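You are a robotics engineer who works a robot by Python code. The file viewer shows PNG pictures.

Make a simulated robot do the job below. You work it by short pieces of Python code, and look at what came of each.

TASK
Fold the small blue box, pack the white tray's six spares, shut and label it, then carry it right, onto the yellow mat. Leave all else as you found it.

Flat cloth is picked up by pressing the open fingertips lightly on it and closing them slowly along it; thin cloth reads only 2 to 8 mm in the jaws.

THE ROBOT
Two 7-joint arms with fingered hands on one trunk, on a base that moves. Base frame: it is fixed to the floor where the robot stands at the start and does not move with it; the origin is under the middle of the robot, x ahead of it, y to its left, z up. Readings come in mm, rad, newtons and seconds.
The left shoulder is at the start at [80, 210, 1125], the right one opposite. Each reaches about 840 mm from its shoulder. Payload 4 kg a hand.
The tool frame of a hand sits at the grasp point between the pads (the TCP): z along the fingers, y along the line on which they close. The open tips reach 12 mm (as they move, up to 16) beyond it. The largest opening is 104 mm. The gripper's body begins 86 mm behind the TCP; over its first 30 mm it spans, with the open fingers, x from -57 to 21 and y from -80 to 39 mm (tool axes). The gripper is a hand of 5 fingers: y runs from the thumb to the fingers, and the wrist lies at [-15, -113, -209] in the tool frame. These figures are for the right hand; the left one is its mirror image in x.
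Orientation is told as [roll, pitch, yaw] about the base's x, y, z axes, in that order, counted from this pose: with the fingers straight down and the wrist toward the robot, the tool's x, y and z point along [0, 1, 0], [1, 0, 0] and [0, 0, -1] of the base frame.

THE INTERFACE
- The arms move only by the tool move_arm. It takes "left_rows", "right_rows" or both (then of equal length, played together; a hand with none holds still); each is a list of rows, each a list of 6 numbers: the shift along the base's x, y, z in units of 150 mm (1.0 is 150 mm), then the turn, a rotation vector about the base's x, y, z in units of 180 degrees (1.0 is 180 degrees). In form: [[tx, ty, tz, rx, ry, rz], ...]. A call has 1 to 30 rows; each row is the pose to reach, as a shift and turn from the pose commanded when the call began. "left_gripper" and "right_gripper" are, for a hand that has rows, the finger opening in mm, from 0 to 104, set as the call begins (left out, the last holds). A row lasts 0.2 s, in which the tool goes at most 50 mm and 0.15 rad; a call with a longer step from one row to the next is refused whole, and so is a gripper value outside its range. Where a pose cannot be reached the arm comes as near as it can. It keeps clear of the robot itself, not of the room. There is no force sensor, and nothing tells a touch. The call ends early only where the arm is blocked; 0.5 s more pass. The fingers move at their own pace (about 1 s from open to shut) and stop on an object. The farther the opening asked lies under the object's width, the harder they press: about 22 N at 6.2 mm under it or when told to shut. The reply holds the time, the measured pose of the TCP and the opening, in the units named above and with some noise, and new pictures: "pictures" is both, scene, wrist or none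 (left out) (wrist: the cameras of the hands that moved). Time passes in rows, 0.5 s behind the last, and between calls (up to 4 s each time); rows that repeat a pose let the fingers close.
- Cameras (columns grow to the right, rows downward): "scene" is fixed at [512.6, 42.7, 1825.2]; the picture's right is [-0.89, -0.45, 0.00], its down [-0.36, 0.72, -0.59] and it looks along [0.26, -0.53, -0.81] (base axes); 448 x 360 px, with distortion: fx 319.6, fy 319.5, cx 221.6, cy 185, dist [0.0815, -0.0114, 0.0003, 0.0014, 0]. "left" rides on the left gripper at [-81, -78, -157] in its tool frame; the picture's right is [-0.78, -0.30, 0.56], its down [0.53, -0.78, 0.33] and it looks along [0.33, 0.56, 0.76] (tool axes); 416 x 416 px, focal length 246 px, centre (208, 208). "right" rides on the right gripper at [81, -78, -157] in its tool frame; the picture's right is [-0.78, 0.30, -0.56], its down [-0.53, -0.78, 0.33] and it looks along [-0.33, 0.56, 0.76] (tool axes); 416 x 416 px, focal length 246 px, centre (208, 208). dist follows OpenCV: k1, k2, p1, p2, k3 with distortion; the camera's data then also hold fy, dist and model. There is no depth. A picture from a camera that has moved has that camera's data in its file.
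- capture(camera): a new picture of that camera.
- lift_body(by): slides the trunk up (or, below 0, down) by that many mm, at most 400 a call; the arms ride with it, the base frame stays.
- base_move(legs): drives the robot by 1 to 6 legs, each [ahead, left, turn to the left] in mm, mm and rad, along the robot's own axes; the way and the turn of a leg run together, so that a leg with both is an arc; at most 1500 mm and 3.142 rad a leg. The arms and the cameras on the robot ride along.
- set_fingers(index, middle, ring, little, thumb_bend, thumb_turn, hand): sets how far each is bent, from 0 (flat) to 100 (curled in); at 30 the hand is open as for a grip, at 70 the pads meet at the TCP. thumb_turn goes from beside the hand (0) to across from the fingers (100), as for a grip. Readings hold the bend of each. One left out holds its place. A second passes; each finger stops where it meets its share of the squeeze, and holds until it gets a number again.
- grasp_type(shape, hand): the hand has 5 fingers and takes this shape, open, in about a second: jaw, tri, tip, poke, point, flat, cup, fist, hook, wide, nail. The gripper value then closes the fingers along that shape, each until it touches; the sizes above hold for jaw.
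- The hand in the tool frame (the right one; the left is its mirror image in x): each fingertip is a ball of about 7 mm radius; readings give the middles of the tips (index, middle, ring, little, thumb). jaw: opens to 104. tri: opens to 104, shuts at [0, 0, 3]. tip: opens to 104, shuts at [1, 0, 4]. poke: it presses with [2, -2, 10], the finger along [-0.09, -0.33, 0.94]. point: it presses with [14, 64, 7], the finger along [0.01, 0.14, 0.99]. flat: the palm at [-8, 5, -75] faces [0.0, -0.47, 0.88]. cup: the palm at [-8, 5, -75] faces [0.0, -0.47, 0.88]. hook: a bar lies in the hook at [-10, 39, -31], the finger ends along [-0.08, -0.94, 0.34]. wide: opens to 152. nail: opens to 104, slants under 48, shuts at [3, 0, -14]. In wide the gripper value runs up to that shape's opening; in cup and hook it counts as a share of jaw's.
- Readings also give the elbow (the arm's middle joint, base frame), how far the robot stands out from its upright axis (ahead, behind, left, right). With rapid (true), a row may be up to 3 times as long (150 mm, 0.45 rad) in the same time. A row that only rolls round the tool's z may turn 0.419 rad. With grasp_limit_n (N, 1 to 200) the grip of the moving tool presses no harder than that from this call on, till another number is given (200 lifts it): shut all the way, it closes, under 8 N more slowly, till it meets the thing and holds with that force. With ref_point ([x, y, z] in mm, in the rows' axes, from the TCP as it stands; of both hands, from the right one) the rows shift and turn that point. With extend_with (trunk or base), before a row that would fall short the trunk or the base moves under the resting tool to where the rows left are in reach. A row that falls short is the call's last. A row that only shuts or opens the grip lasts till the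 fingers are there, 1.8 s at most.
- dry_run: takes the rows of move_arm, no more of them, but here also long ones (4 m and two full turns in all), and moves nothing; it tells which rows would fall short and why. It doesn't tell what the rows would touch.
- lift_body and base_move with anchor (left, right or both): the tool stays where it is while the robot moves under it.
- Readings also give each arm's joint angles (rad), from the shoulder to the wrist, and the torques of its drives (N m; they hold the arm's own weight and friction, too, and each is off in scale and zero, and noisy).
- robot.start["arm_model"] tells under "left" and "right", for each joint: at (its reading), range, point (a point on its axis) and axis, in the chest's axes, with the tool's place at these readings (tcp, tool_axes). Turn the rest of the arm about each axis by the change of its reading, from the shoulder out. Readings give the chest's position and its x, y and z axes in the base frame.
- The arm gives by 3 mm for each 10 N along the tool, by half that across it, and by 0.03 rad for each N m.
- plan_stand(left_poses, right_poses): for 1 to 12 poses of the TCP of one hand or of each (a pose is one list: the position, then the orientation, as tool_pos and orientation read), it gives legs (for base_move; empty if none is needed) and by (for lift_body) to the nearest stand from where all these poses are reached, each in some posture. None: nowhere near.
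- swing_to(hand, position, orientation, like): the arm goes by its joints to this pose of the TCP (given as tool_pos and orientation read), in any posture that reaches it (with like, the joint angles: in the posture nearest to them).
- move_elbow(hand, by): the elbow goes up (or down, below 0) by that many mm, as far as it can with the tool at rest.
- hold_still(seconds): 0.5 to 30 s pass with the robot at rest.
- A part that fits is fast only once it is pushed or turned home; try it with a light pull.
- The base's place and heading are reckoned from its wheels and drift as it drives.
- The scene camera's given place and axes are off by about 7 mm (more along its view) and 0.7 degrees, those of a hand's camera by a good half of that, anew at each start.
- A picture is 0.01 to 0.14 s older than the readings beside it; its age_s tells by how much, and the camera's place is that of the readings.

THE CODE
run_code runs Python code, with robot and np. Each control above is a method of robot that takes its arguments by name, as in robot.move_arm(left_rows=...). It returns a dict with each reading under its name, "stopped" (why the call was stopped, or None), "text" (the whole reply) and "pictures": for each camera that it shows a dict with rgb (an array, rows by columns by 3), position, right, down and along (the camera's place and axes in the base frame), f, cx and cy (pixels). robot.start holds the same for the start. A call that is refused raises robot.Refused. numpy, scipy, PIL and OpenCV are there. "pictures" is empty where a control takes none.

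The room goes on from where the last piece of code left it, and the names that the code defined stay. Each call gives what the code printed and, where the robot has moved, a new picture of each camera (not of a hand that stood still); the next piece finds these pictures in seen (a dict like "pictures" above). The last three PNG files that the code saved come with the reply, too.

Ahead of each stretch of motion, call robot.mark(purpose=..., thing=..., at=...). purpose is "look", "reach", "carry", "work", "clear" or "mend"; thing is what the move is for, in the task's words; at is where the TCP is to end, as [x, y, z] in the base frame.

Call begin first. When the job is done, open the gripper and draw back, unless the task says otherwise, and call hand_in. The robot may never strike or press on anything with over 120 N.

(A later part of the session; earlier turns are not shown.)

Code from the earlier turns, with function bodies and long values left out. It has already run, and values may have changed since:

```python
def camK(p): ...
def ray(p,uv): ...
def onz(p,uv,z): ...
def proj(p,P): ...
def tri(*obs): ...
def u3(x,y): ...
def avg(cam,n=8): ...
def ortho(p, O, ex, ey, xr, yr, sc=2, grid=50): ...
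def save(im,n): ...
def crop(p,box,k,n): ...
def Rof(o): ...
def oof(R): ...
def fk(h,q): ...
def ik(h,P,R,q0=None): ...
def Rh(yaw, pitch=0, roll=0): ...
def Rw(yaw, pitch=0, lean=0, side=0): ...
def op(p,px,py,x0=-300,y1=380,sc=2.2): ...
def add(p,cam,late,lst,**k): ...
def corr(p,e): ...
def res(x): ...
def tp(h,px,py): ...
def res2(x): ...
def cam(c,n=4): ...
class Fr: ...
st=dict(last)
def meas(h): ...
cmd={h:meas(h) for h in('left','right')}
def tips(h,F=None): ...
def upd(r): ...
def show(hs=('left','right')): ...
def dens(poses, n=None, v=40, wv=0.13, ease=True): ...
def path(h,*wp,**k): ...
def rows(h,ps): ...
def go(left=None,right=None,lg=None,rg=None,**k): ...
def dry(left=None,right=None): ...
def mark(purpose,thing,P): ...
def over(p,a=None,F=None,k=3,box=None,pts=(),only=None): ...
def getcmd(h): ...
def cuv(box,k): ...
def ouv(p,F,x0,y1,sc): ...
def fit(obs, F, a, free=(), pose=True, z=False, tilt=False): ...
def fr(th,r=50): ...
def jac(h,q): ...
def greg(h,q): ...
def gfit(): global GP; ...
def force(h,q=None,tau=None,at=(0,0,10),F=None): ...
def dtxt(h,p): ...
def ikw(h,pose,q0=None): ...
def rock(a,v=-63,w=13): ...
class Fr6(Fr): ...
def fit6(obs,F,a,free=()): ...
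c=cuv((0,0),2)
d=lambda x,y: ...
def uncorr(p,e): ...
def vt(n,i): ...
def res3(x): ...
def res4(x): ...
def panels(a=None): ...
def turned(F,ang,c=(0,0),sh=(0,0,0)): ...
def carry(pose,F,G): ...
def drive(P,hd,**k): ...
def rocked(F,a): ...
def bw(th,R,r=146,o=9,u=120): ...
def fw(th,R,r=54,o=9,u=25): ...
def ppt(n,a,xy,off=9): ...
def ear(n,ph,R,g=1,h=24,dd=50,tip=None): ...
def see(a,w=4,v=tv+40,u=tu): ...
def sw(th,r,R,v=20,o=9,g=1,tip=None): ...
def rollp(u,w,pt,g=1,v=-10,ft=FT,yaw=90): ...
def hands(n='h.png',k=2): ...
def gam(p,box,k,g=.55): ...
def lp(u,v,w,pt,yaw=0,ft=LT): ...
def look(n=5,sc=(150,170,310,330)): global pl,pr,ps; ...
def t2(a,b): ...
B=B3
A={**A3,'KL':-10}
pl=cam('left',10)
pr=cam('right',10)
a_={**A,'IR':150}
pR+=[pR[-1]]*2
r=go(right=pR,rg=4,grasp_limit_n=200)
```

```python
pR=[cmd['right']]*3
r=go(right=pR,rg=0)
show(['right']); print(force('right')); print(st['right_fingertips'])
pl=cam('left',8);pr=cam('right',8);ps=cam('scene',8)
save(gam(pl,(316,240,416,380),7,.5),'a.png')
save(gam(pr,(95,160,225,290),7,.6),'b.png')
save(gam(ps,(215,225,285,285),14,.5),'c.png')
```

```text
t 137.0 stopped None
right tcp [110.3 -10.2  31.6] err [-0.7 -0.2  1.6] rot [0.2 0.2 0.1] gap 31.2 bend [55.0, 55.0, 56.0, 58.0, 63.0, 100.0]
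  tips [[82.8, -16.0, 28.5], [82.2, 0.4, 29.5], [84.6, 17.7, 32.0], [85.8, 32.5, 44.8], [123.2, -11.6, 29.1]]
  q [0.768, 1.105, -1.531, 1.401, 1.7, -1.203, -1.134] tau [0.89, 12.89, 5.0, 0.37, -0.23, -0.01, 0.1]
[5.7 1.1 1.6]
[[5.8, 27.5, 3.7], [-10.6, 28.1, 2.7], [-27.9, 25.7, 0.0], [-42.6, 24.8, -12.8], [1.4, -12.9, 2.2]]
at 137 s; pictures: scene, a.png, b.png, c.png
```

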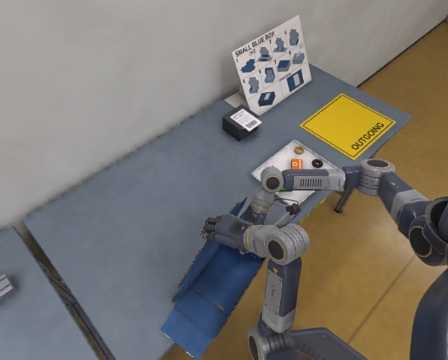

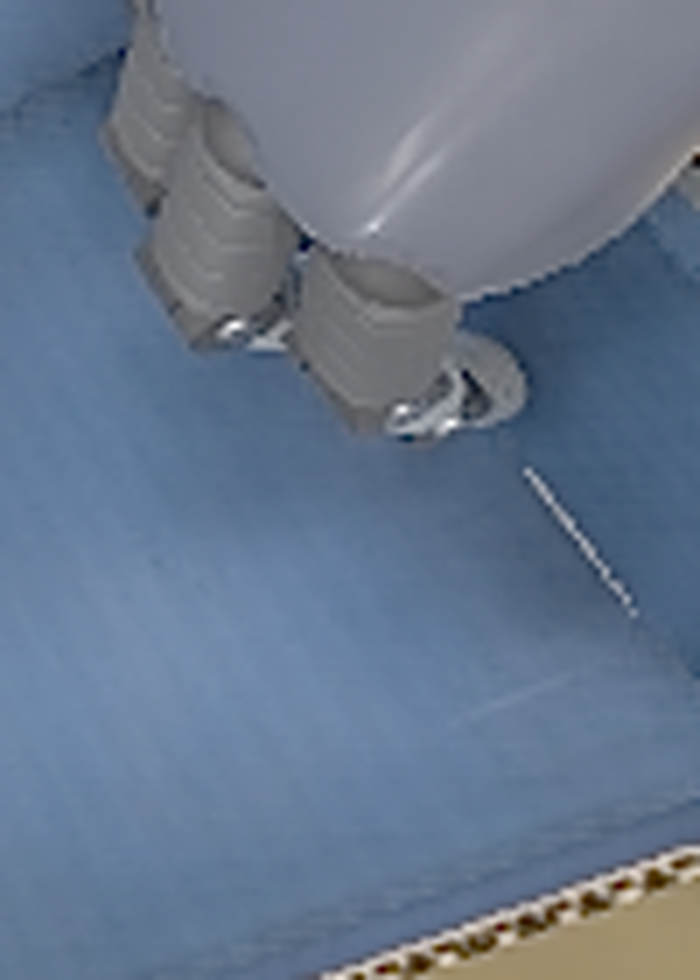

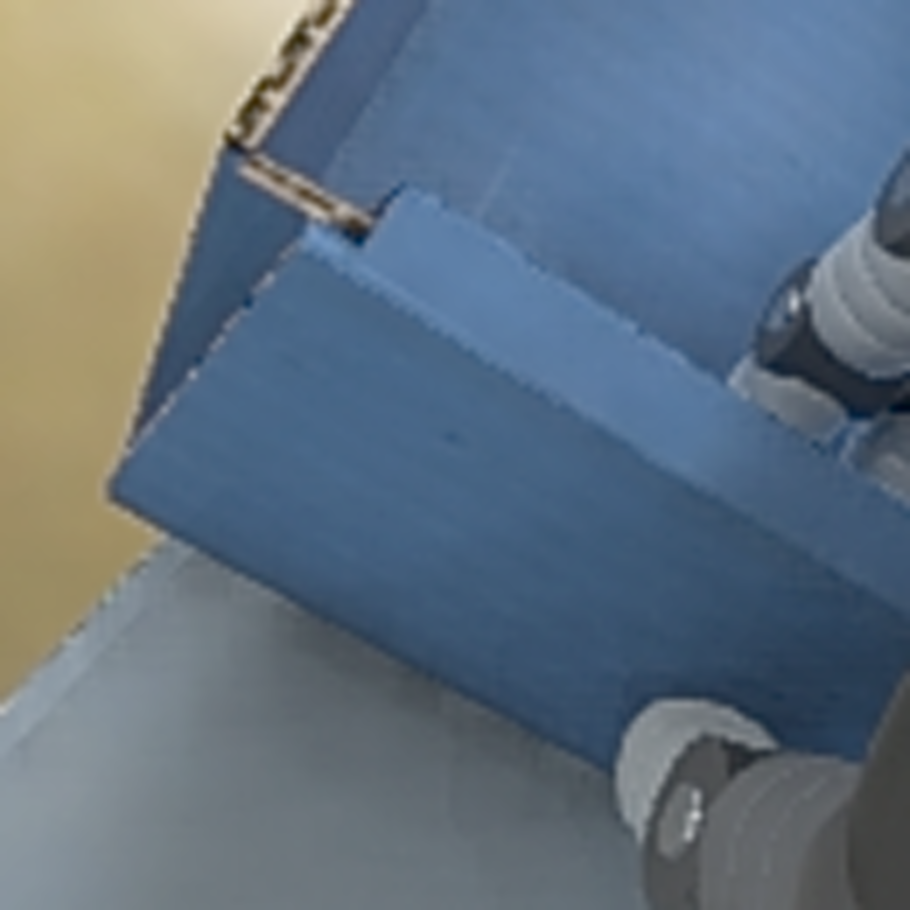

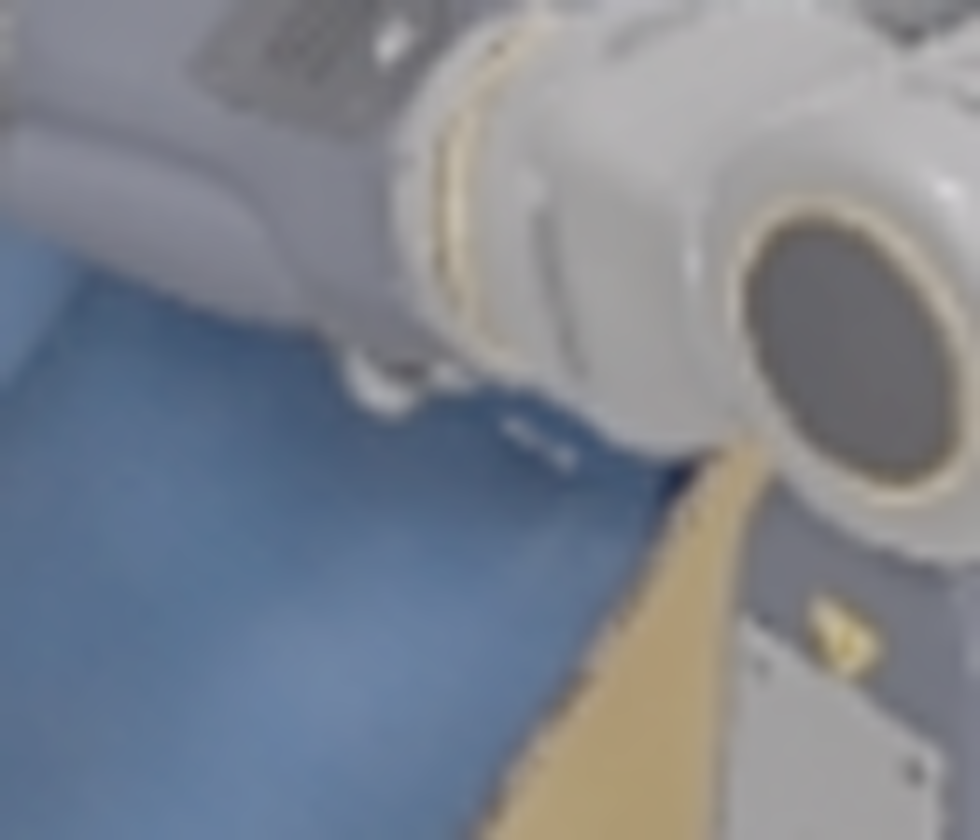

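```python
th=np.array([0,-13,2.])
P_,R_=cmd['right'];X=B.loc(P_+R_@th);print(X)
pR=path('right',B.pose(X+[0,0,-1],(90,-14,0),th),n=3)
pR+=[pR[-1]]
mark('work','right side wall of the small blue box',pR[-1][0])
r=go(right=pR)
show(['right']); print(force('right')); print(st['right_fingertips'])
pl=cam('left',8);pr=cam('right',8);ps=cam('scene',8)
save(gam(pl,(316,240,416,380),7,.5),'a.png')
hands()
```

```text
[123.96 -10.    27.77]
t 138.5 stopped None
right tcp [113.1  -8.2  30.3] err [ 1.3  1.8 -1.5] rot [-0.2  0.5  0.4] gap 29.8 bend [55.0, 55.0, 56.0, 58.0, 64.0, 100.0]
  tips [[86.8, -14.3, 33.2], [85.2, 3.3, 34.0], [86.6, 19.8, 36.4], [92.3, 34.2, 47.3], [124.3, -8.5, 25.5]]
  q [0.836, 0.998, -1.466, 1.309, 1.854, -1.246, -1.361] tau [0.27, 11.63, 7.13, 1.52, 2.05, 0.66, 0.08]
[1.9 2.2 7.4]
[[5.9, 26.2, 3.5], [-11.7, 27.9, 2.9], [-28.2, 27.0, 0.1], [-42.4, 24.0, -12.0], [0.3, -12.0, 2.0]]
at 138 s; pictures: scene, right, a.png, h.png
```

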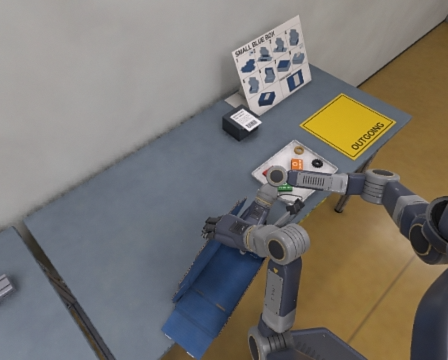

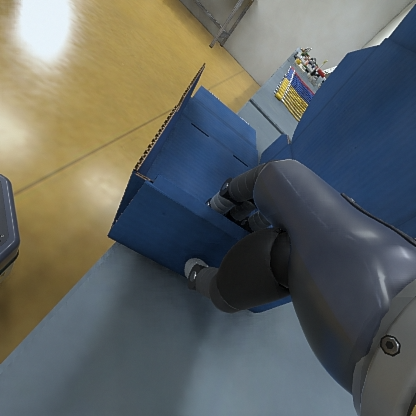

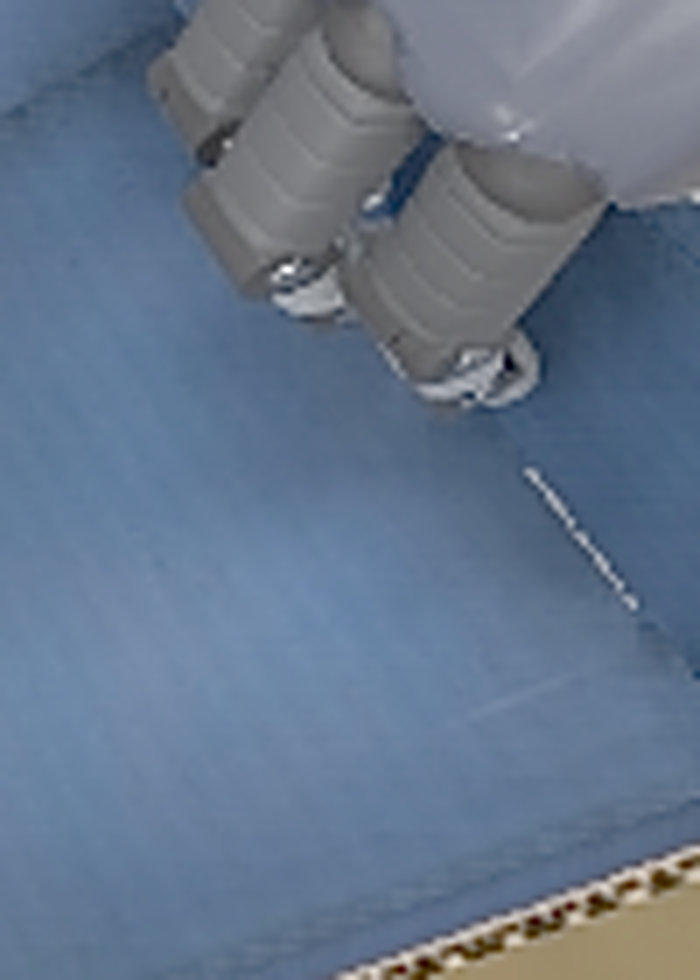

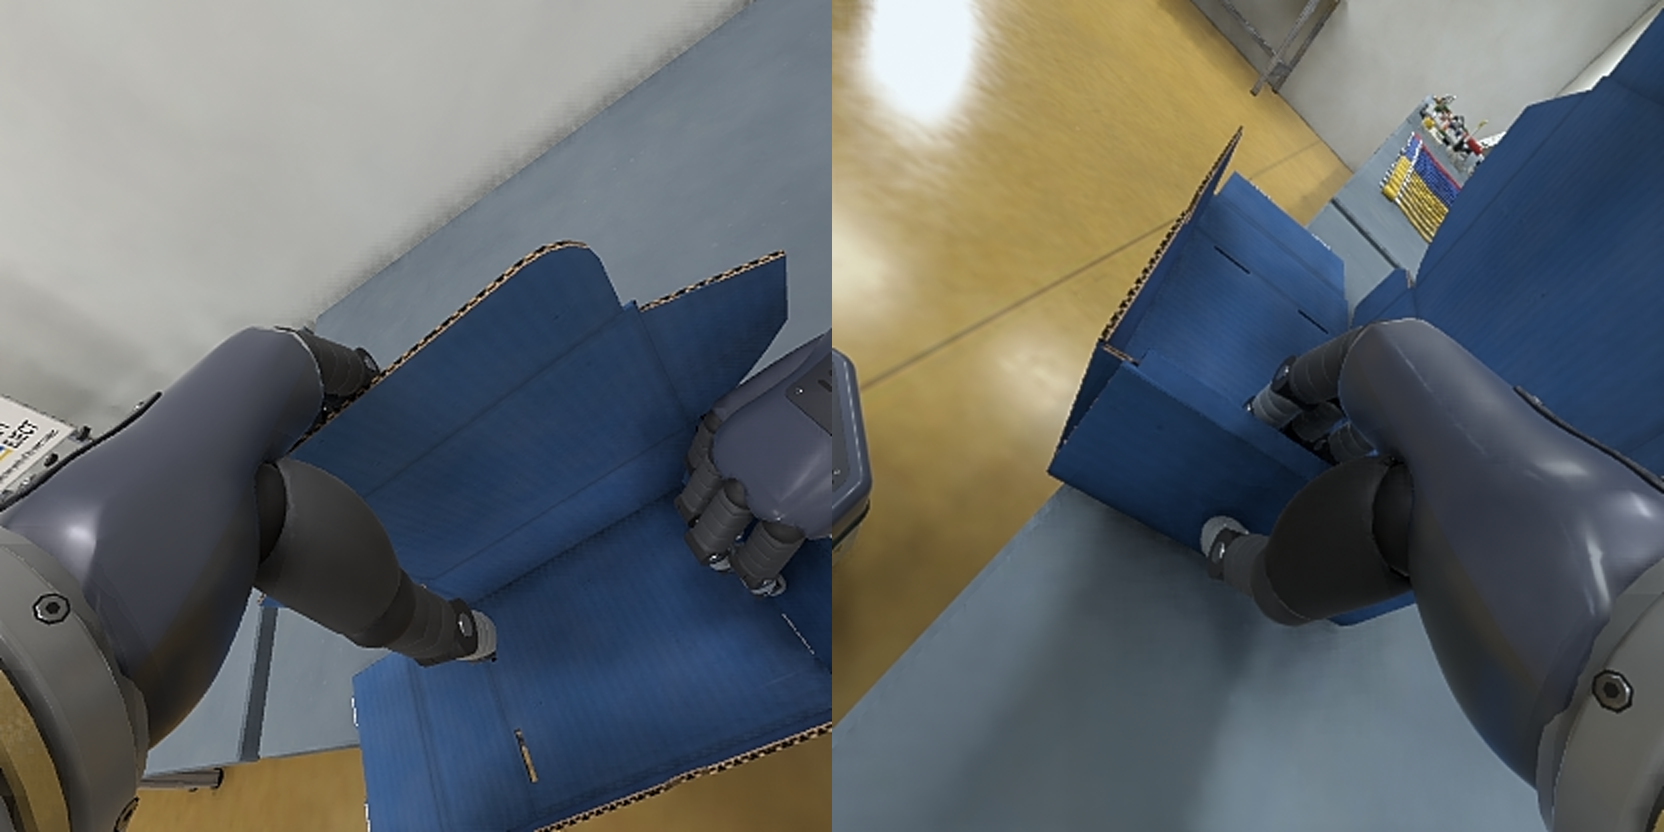

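```python
e7=cuv((316,240),7)
for uv in[(528,468),(635,607)]: print(B.loc(onz(pl,e7(*uv),B.O[2]+2)).round(1))
F36=np.array([0,25,3.5])
pR=path('right',rollp(76,18,-7,v=-9,ft=F36),n=3)
print(B.loc(pR[-1][0]),B.loc(pR[-1][0]+pR[-1][1]@[0,-25,3]))
mark('mend','right side wall of the small blue box',pR[-1][0])
go(right=pR,rg=36)
show(['right']); print(force('right'))
pl=cam('left',8);pr=cam('right',8)
save(gam(pl,(316,240,416,380),7,.5),'a.png')
hands()
```

```text
[ 82.3 -25.2   2. ]
[ 82.2 -48.2   2. ]
[101.24  -9.    18.43] [125.69  -9.    12.4 ]
t 139.6 stopped None
right tcp [103.6  -6.   19.8] err [2.3 3.  1.4] rot [-0.   0.2 -0. ] gap 37.1 bend [53.0, 52.0, 53.0, 56.0, 60.0, 100.0]
  tips [[73.8, -12.1, 19.2], [73.7, 4.8, 20.2], [74.0, 21.7, 23.6], [77.9, 36.9, 34.3], [121.2, -5.7, 14.9]]
  q [0.778, 1.035, -1.508, 1.342, 1.752, -1.189, -1.244] tau [-1.17, 9.43, 4.08, 1.3, 1.45, 0.57, 0.04]
[-2.4  1.  -0.9]
at 140 s; pictures: scene, right, a.png, h.png
```

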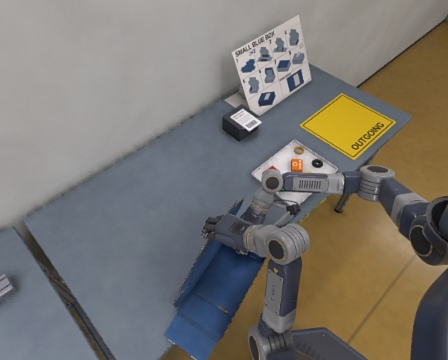

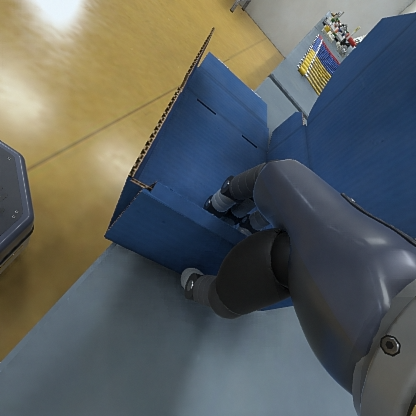

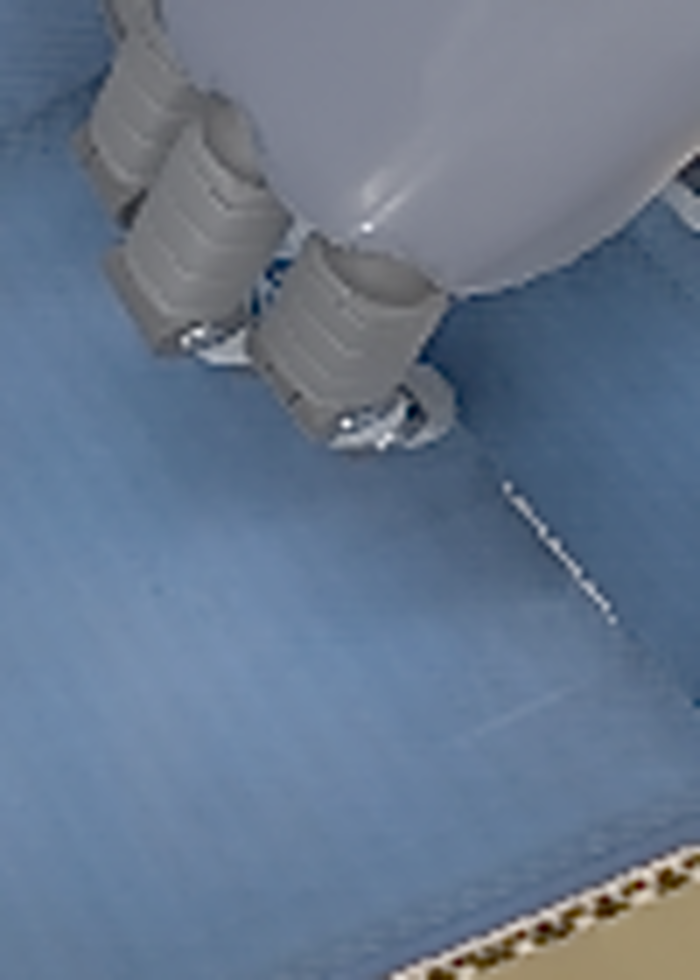

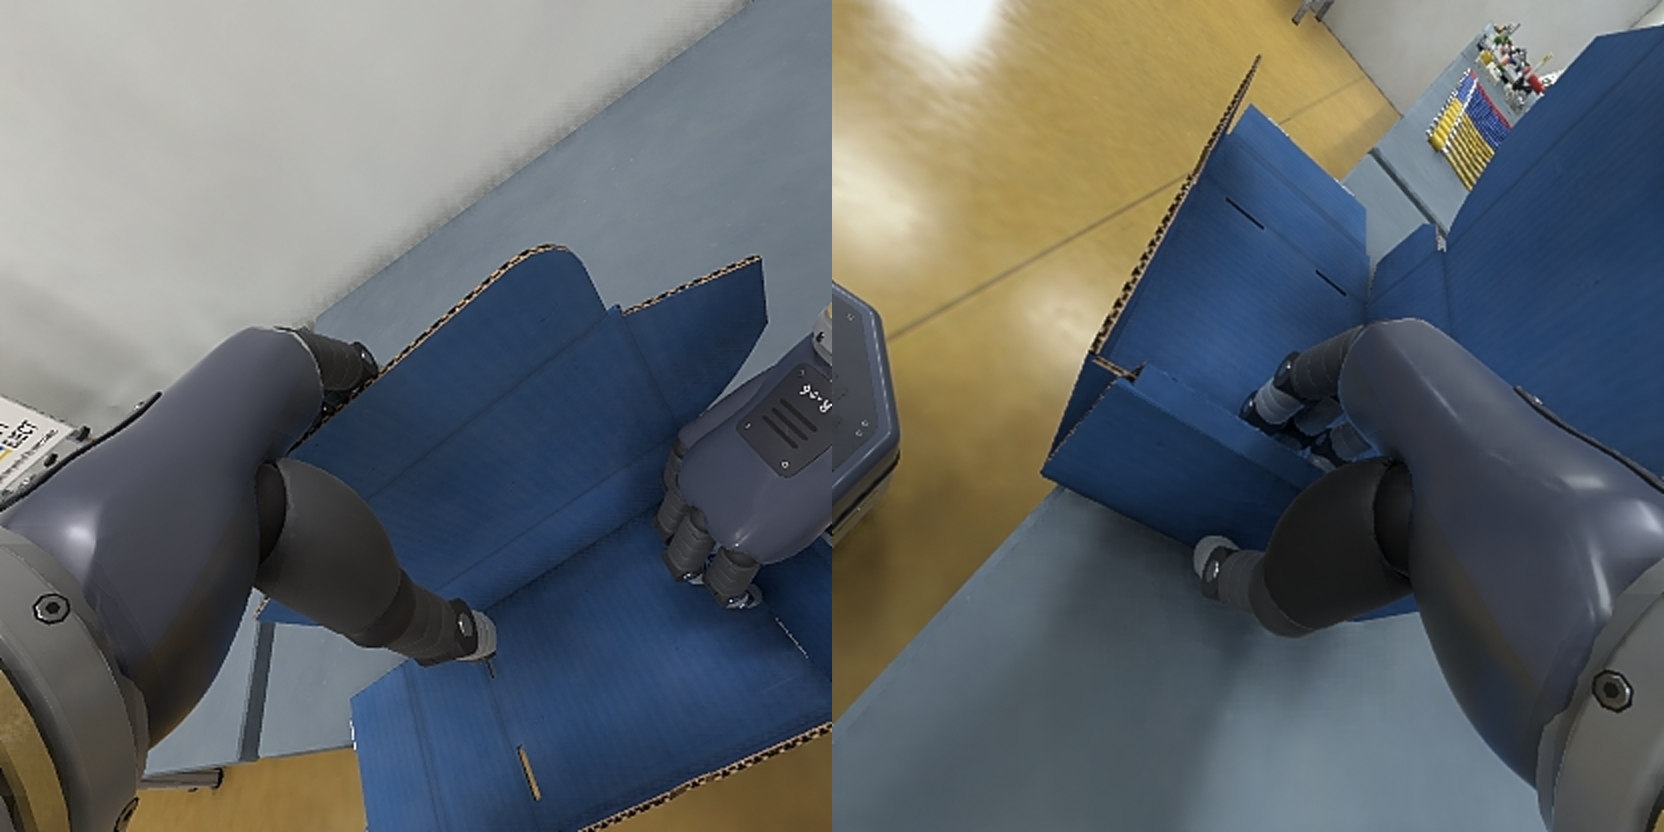

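```python
pR=path('right',B.pose((107,-9,20),(91,-6,0)),n=3)
pR+=[pR[-1]]*2
mark('work','right side wall of the small blue box',pR[-1][0])
go(right=pR,rg=0)
show(['right']); print(force('right')); print(st['right_fingertips'])
pl=cam('left',8);pr=cam('right',8)
save(gam(pl,(316,240,416,380),7,.5),'a.png')
hands()
```

```text
t 141.8 stopped None
right tcp [108.6  -9.1  20.2] err [ 1.6 -0.1  0.2] rot [-0.4  0.6  0.3] gap 30.1 bend [57.0, 56.0, 56.0, 59.0, 63.0, 100.0]
  tips [[83.3, -16.1, 18.9], [82.2, 1.0, 19.3], [82.4, 17.8, 22.7], [85.5, 31.9, 33.8], [120.8, -8.4, 18.1]]
  q [0.778, 1.045, -1.511, 1.344, 1.745, -1.213, -1.248] tau [0.19, 11.98, 6.1, 1.09, 1.24, 0.36, 0.14]
[2.4 0.9 5.2]
[[6.4, 25.2, 3.8], [-10.7, 25.9, 3.3], [-27.5, 25.7, -0.2], [-41.4, 23.4, -11.8], [-0.5, -12.4, 0.9]]
at 142 s; pictures: scene, right, a.png, h.png
```

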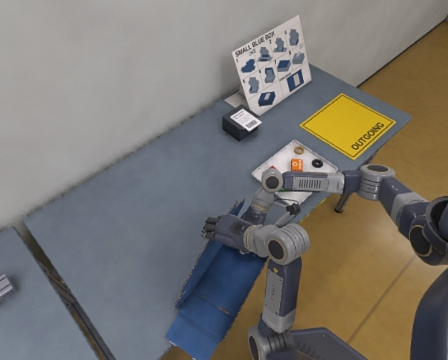

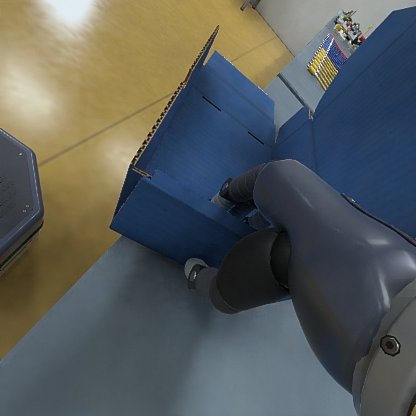

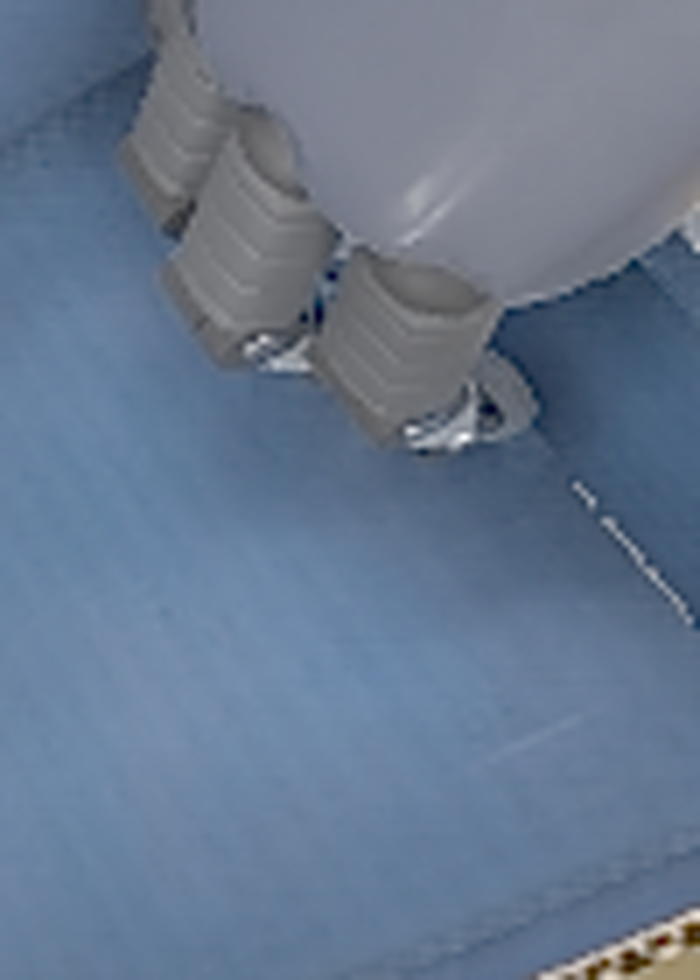

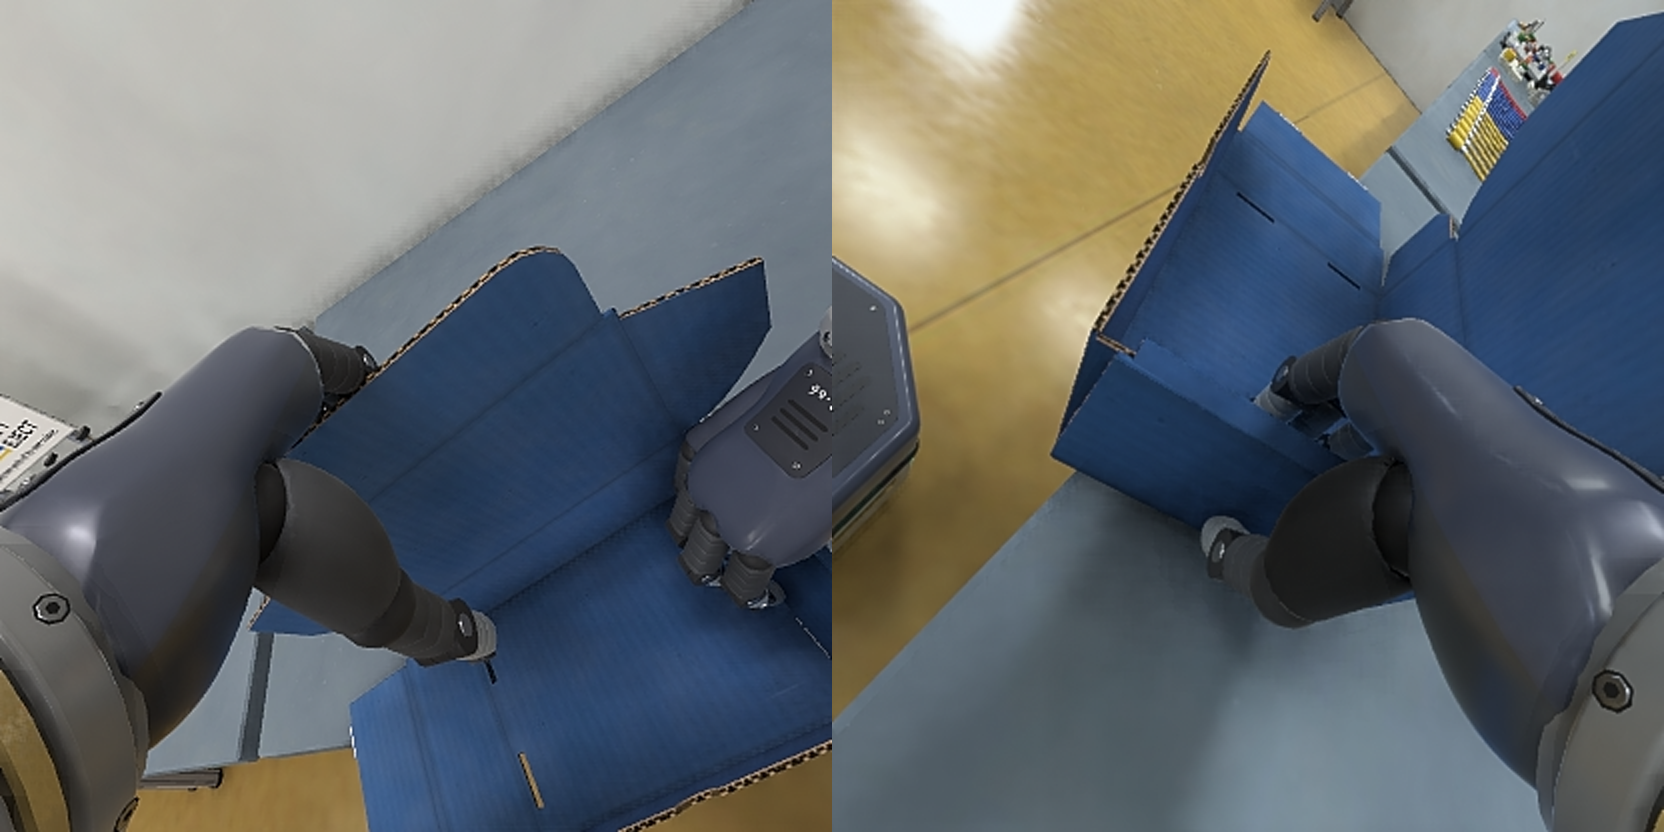

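```python
upd(robot.set_fingers(index=76,middle=76,ring=76,little=72,thumb_bend=70,hand='right'))
show(['right']); print(force('right')); print(st['right_fingertips'])
pl=cam('left',8);pr=cam('right',8);ps=cam('scene',4)
save(gam(pl,(316,240,416,380),7,.5),'a.png')
hands()
```

```text
t 143.0 stopped None
right tcp [106.4  -9.6  23. ] err [-0.6 -0.6  3. ] rot [-0.2  0.5  0.3] gap 23.4 bend [56.0, 56.0, 57.0, 63.0, 72.0, 100.0]
  tips [[84.0, -17.4, 19.6], [82.0, 1.8, 18.4], [83.4, 19.3, 21.9], [88.9, 33.0, 35.9], [120.5, -9.3, 16.5]]
  q [0.777, 1.049, -1.508, 1.344, 1.751, -1.216, -1.248] tau [0.45, 11.13, 4.59, 0.5, 0.23, 0.4, 0.05]
[ 2.8  1.9 -0.8]
[[7.2, 22.1, 5.7], [-12.0, 23.6, 6.9], [-29.5, 22.1, 3.1], [-42.9, 17.8, -11.6], [-0.1, -14.7, 5.1]]
at 143 s; pictures: scene, right, a.png, h.png
```

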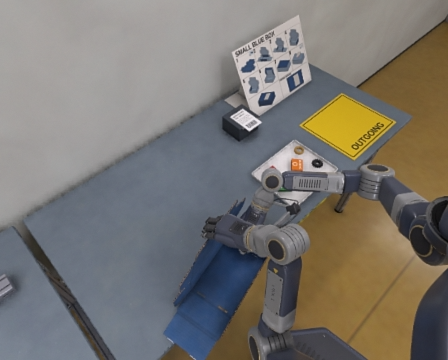

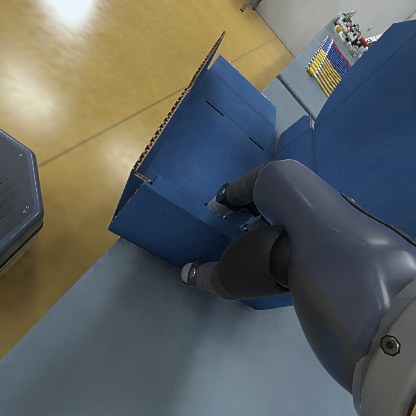

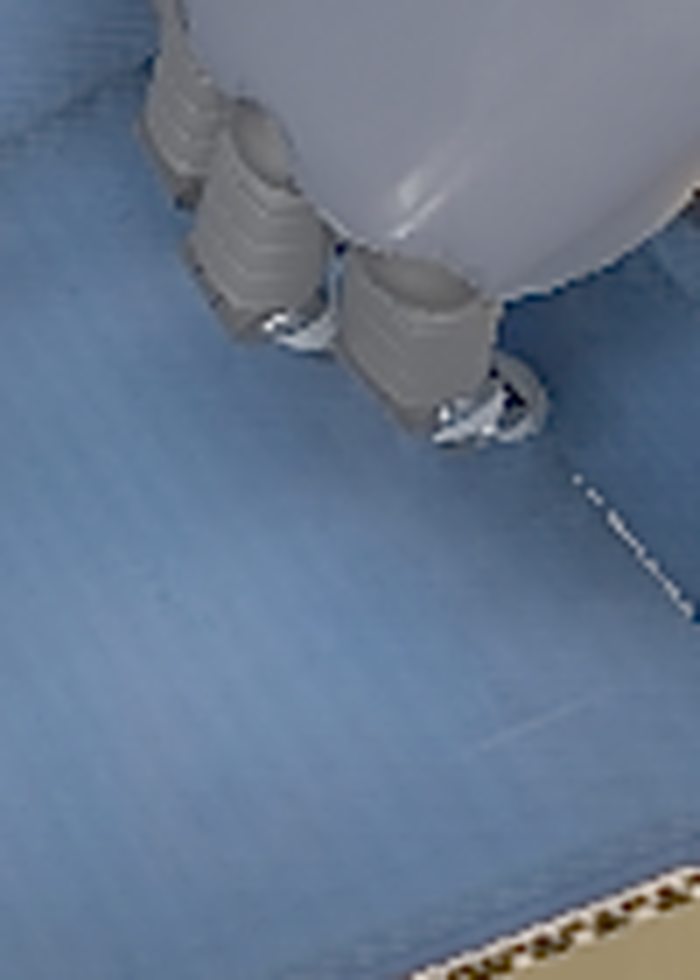

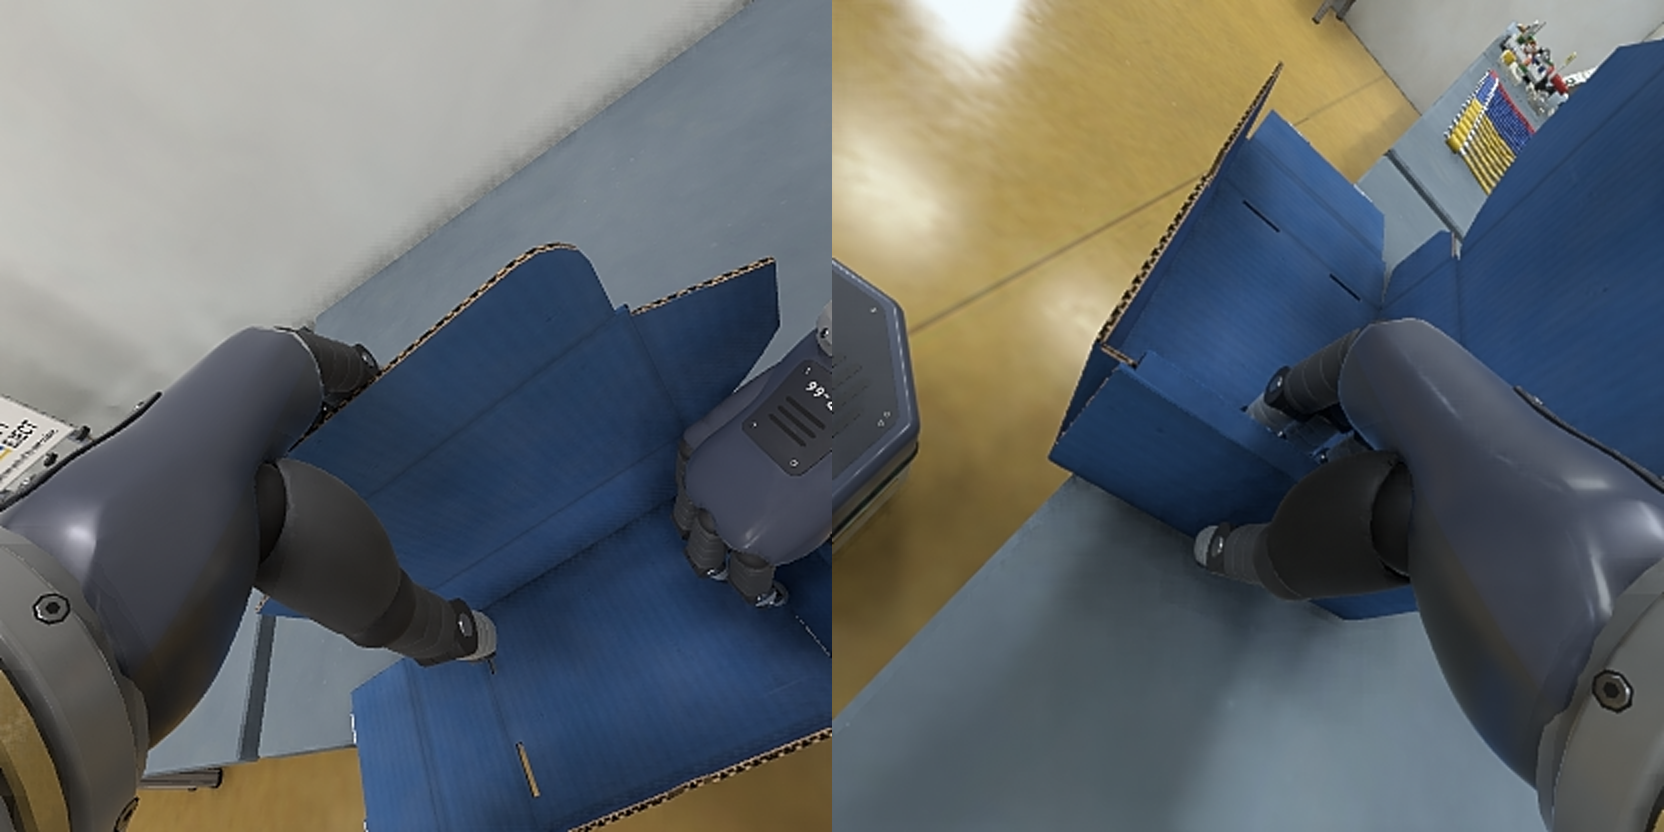

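```python
pl=cam('left',12);pr=cam('right',12)
obs=[(pr,'SR',0,d(1049,458)),(pr,'SR',3,d(1346,619)),(pr,'SR',1,d(1119,363)),(pr,'F',2,d(1098,342)),(pr,'slotL-1','c',d(1261,216)),(pr,'slotL1','c',d(1345,286)),(pl,'slotL-1','c',c(528,769)),(pl,'IL',2,c(352,690)),(pl,'L',2,c(626,305)),(pl,'LR',5,c(774,259)),(pl,'F',(2,3),c(800,738)),(pl,'K',(2,3),c(560,497)),(pl,'K',(0,1),c(560,571)),(pr,'K',3,d(1460,255))]
B3,A3=fit(obs,B,{**A,'IR':160},free=('SR','F','K','L','LR'),pose=True)
for uv in[(577,478),(690,612)]: print(B3.loc(onz(pl,e7(*uv),B.O[2]+1)).round(1))
print(tips('right',B3).round(1))
save(np.hstack([over(pl,A3,B3,k=2),over(pr,A3,B3,k=2)]),'h.png')
save(gam(pr,(100,150,240,290),7,.6),'b.png')
```

```text
shift [ 1.1 -6.9  0.   1.5] T [ 20.4 -72.1   0. ] 13.4 {'SR': 88.4, 'F': 83.3, 'K': 85.7, 'L': 13.3, 'LR': 7.2} res [-0.2 -1.4  0.4 -1.2  1.2  0.7  1.5 -0.9 -0.4  1.1 -1.1  1.1  1.3  0.8  0.3  2.3  0.2 -0.4  1.  -1.1  2.3  2.5  2.4  0.2  3.2]
[ 85.8 -24.8   1. ]
[ 86. -47.   1.]
[[ 82.6 -12.7  19.6]
 [ 81.1   6.5  18.4]
 [ 83.   24.   21.9]
 [ 88.8  37.5  35.9]
 [119.3  -5.6  16.5]]
at 143 s; pictures: h.png, b.png
```

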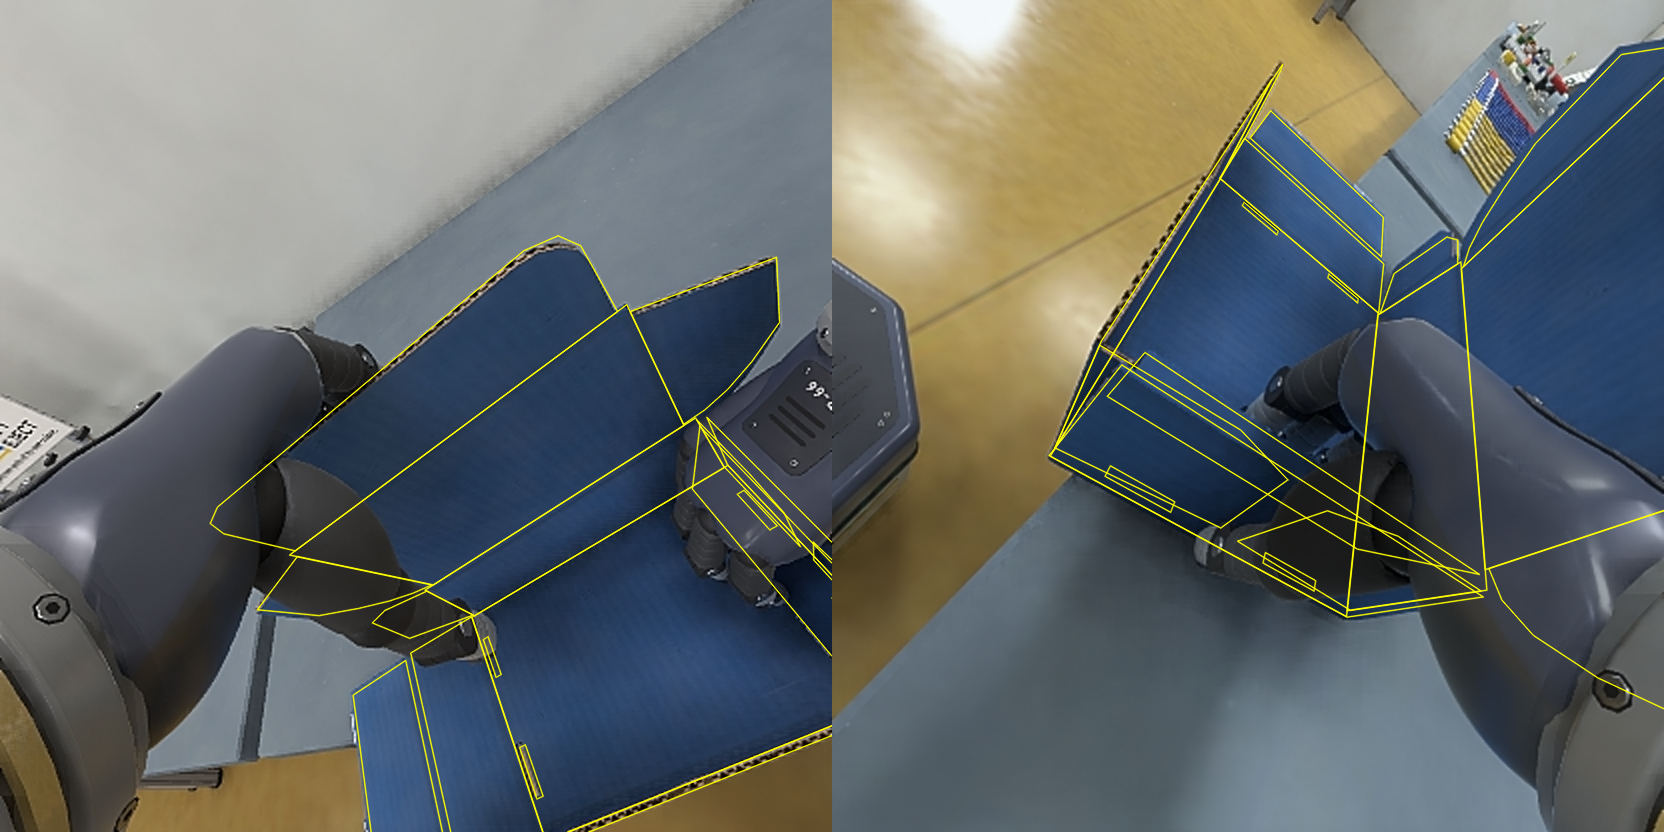

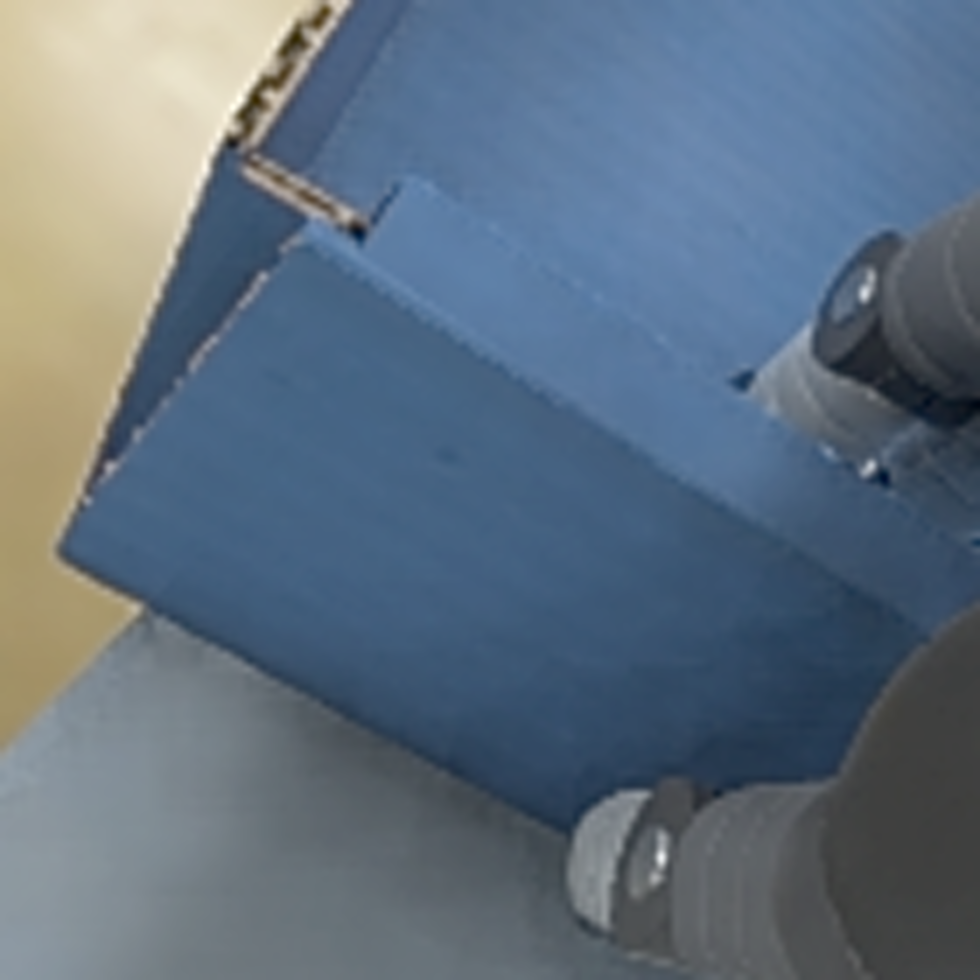

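```python
B=B3;A={**A3}
def tgap(h='right'):
    t=np.array(st[h+'_fingertips']);return float(t[:3,1].mean()-t[4,1]-14)
print(tgap())
pR=[B.pose((107,-5,21),(90,-3,0))]
mark('work','right side wall of the small blue box',pR[-1][0])
for g_ in (17,10,3):
    g0=tgap()
    r=go(right=path('right',pR[0],n=2),rg=g_)
    print(g_,st['time_s'],round(tgap(),1),st['right_finger_gap'],st['right_bend'],tips('right')[[0,1,2,4]].round(1).tolist(),force('right'),[k for k in r if 'click' in k or 'sound' in k or 'hear' in k])
    if g0-tgap()<2.5: break
pl=cam('left',8);pr=cam('right',8)
save(gam(pl,(316,240,416,380),7,.5),'a.png')
hands()
```

```text
23.300000000000004
17 144.1 34.6 19.6 [52.0, 51.0, 53.0, 60.0, 65.0, 100.0] [[79.0, -11.9, 18.2], [77.0, 7.8, 16.9], [80.1, 25.0, 21.5], [127.3, -3.8, 16.7]] [3.9 0.7 2.7] []
at 144 s; pictures: scene, right, a.png, h.png
```

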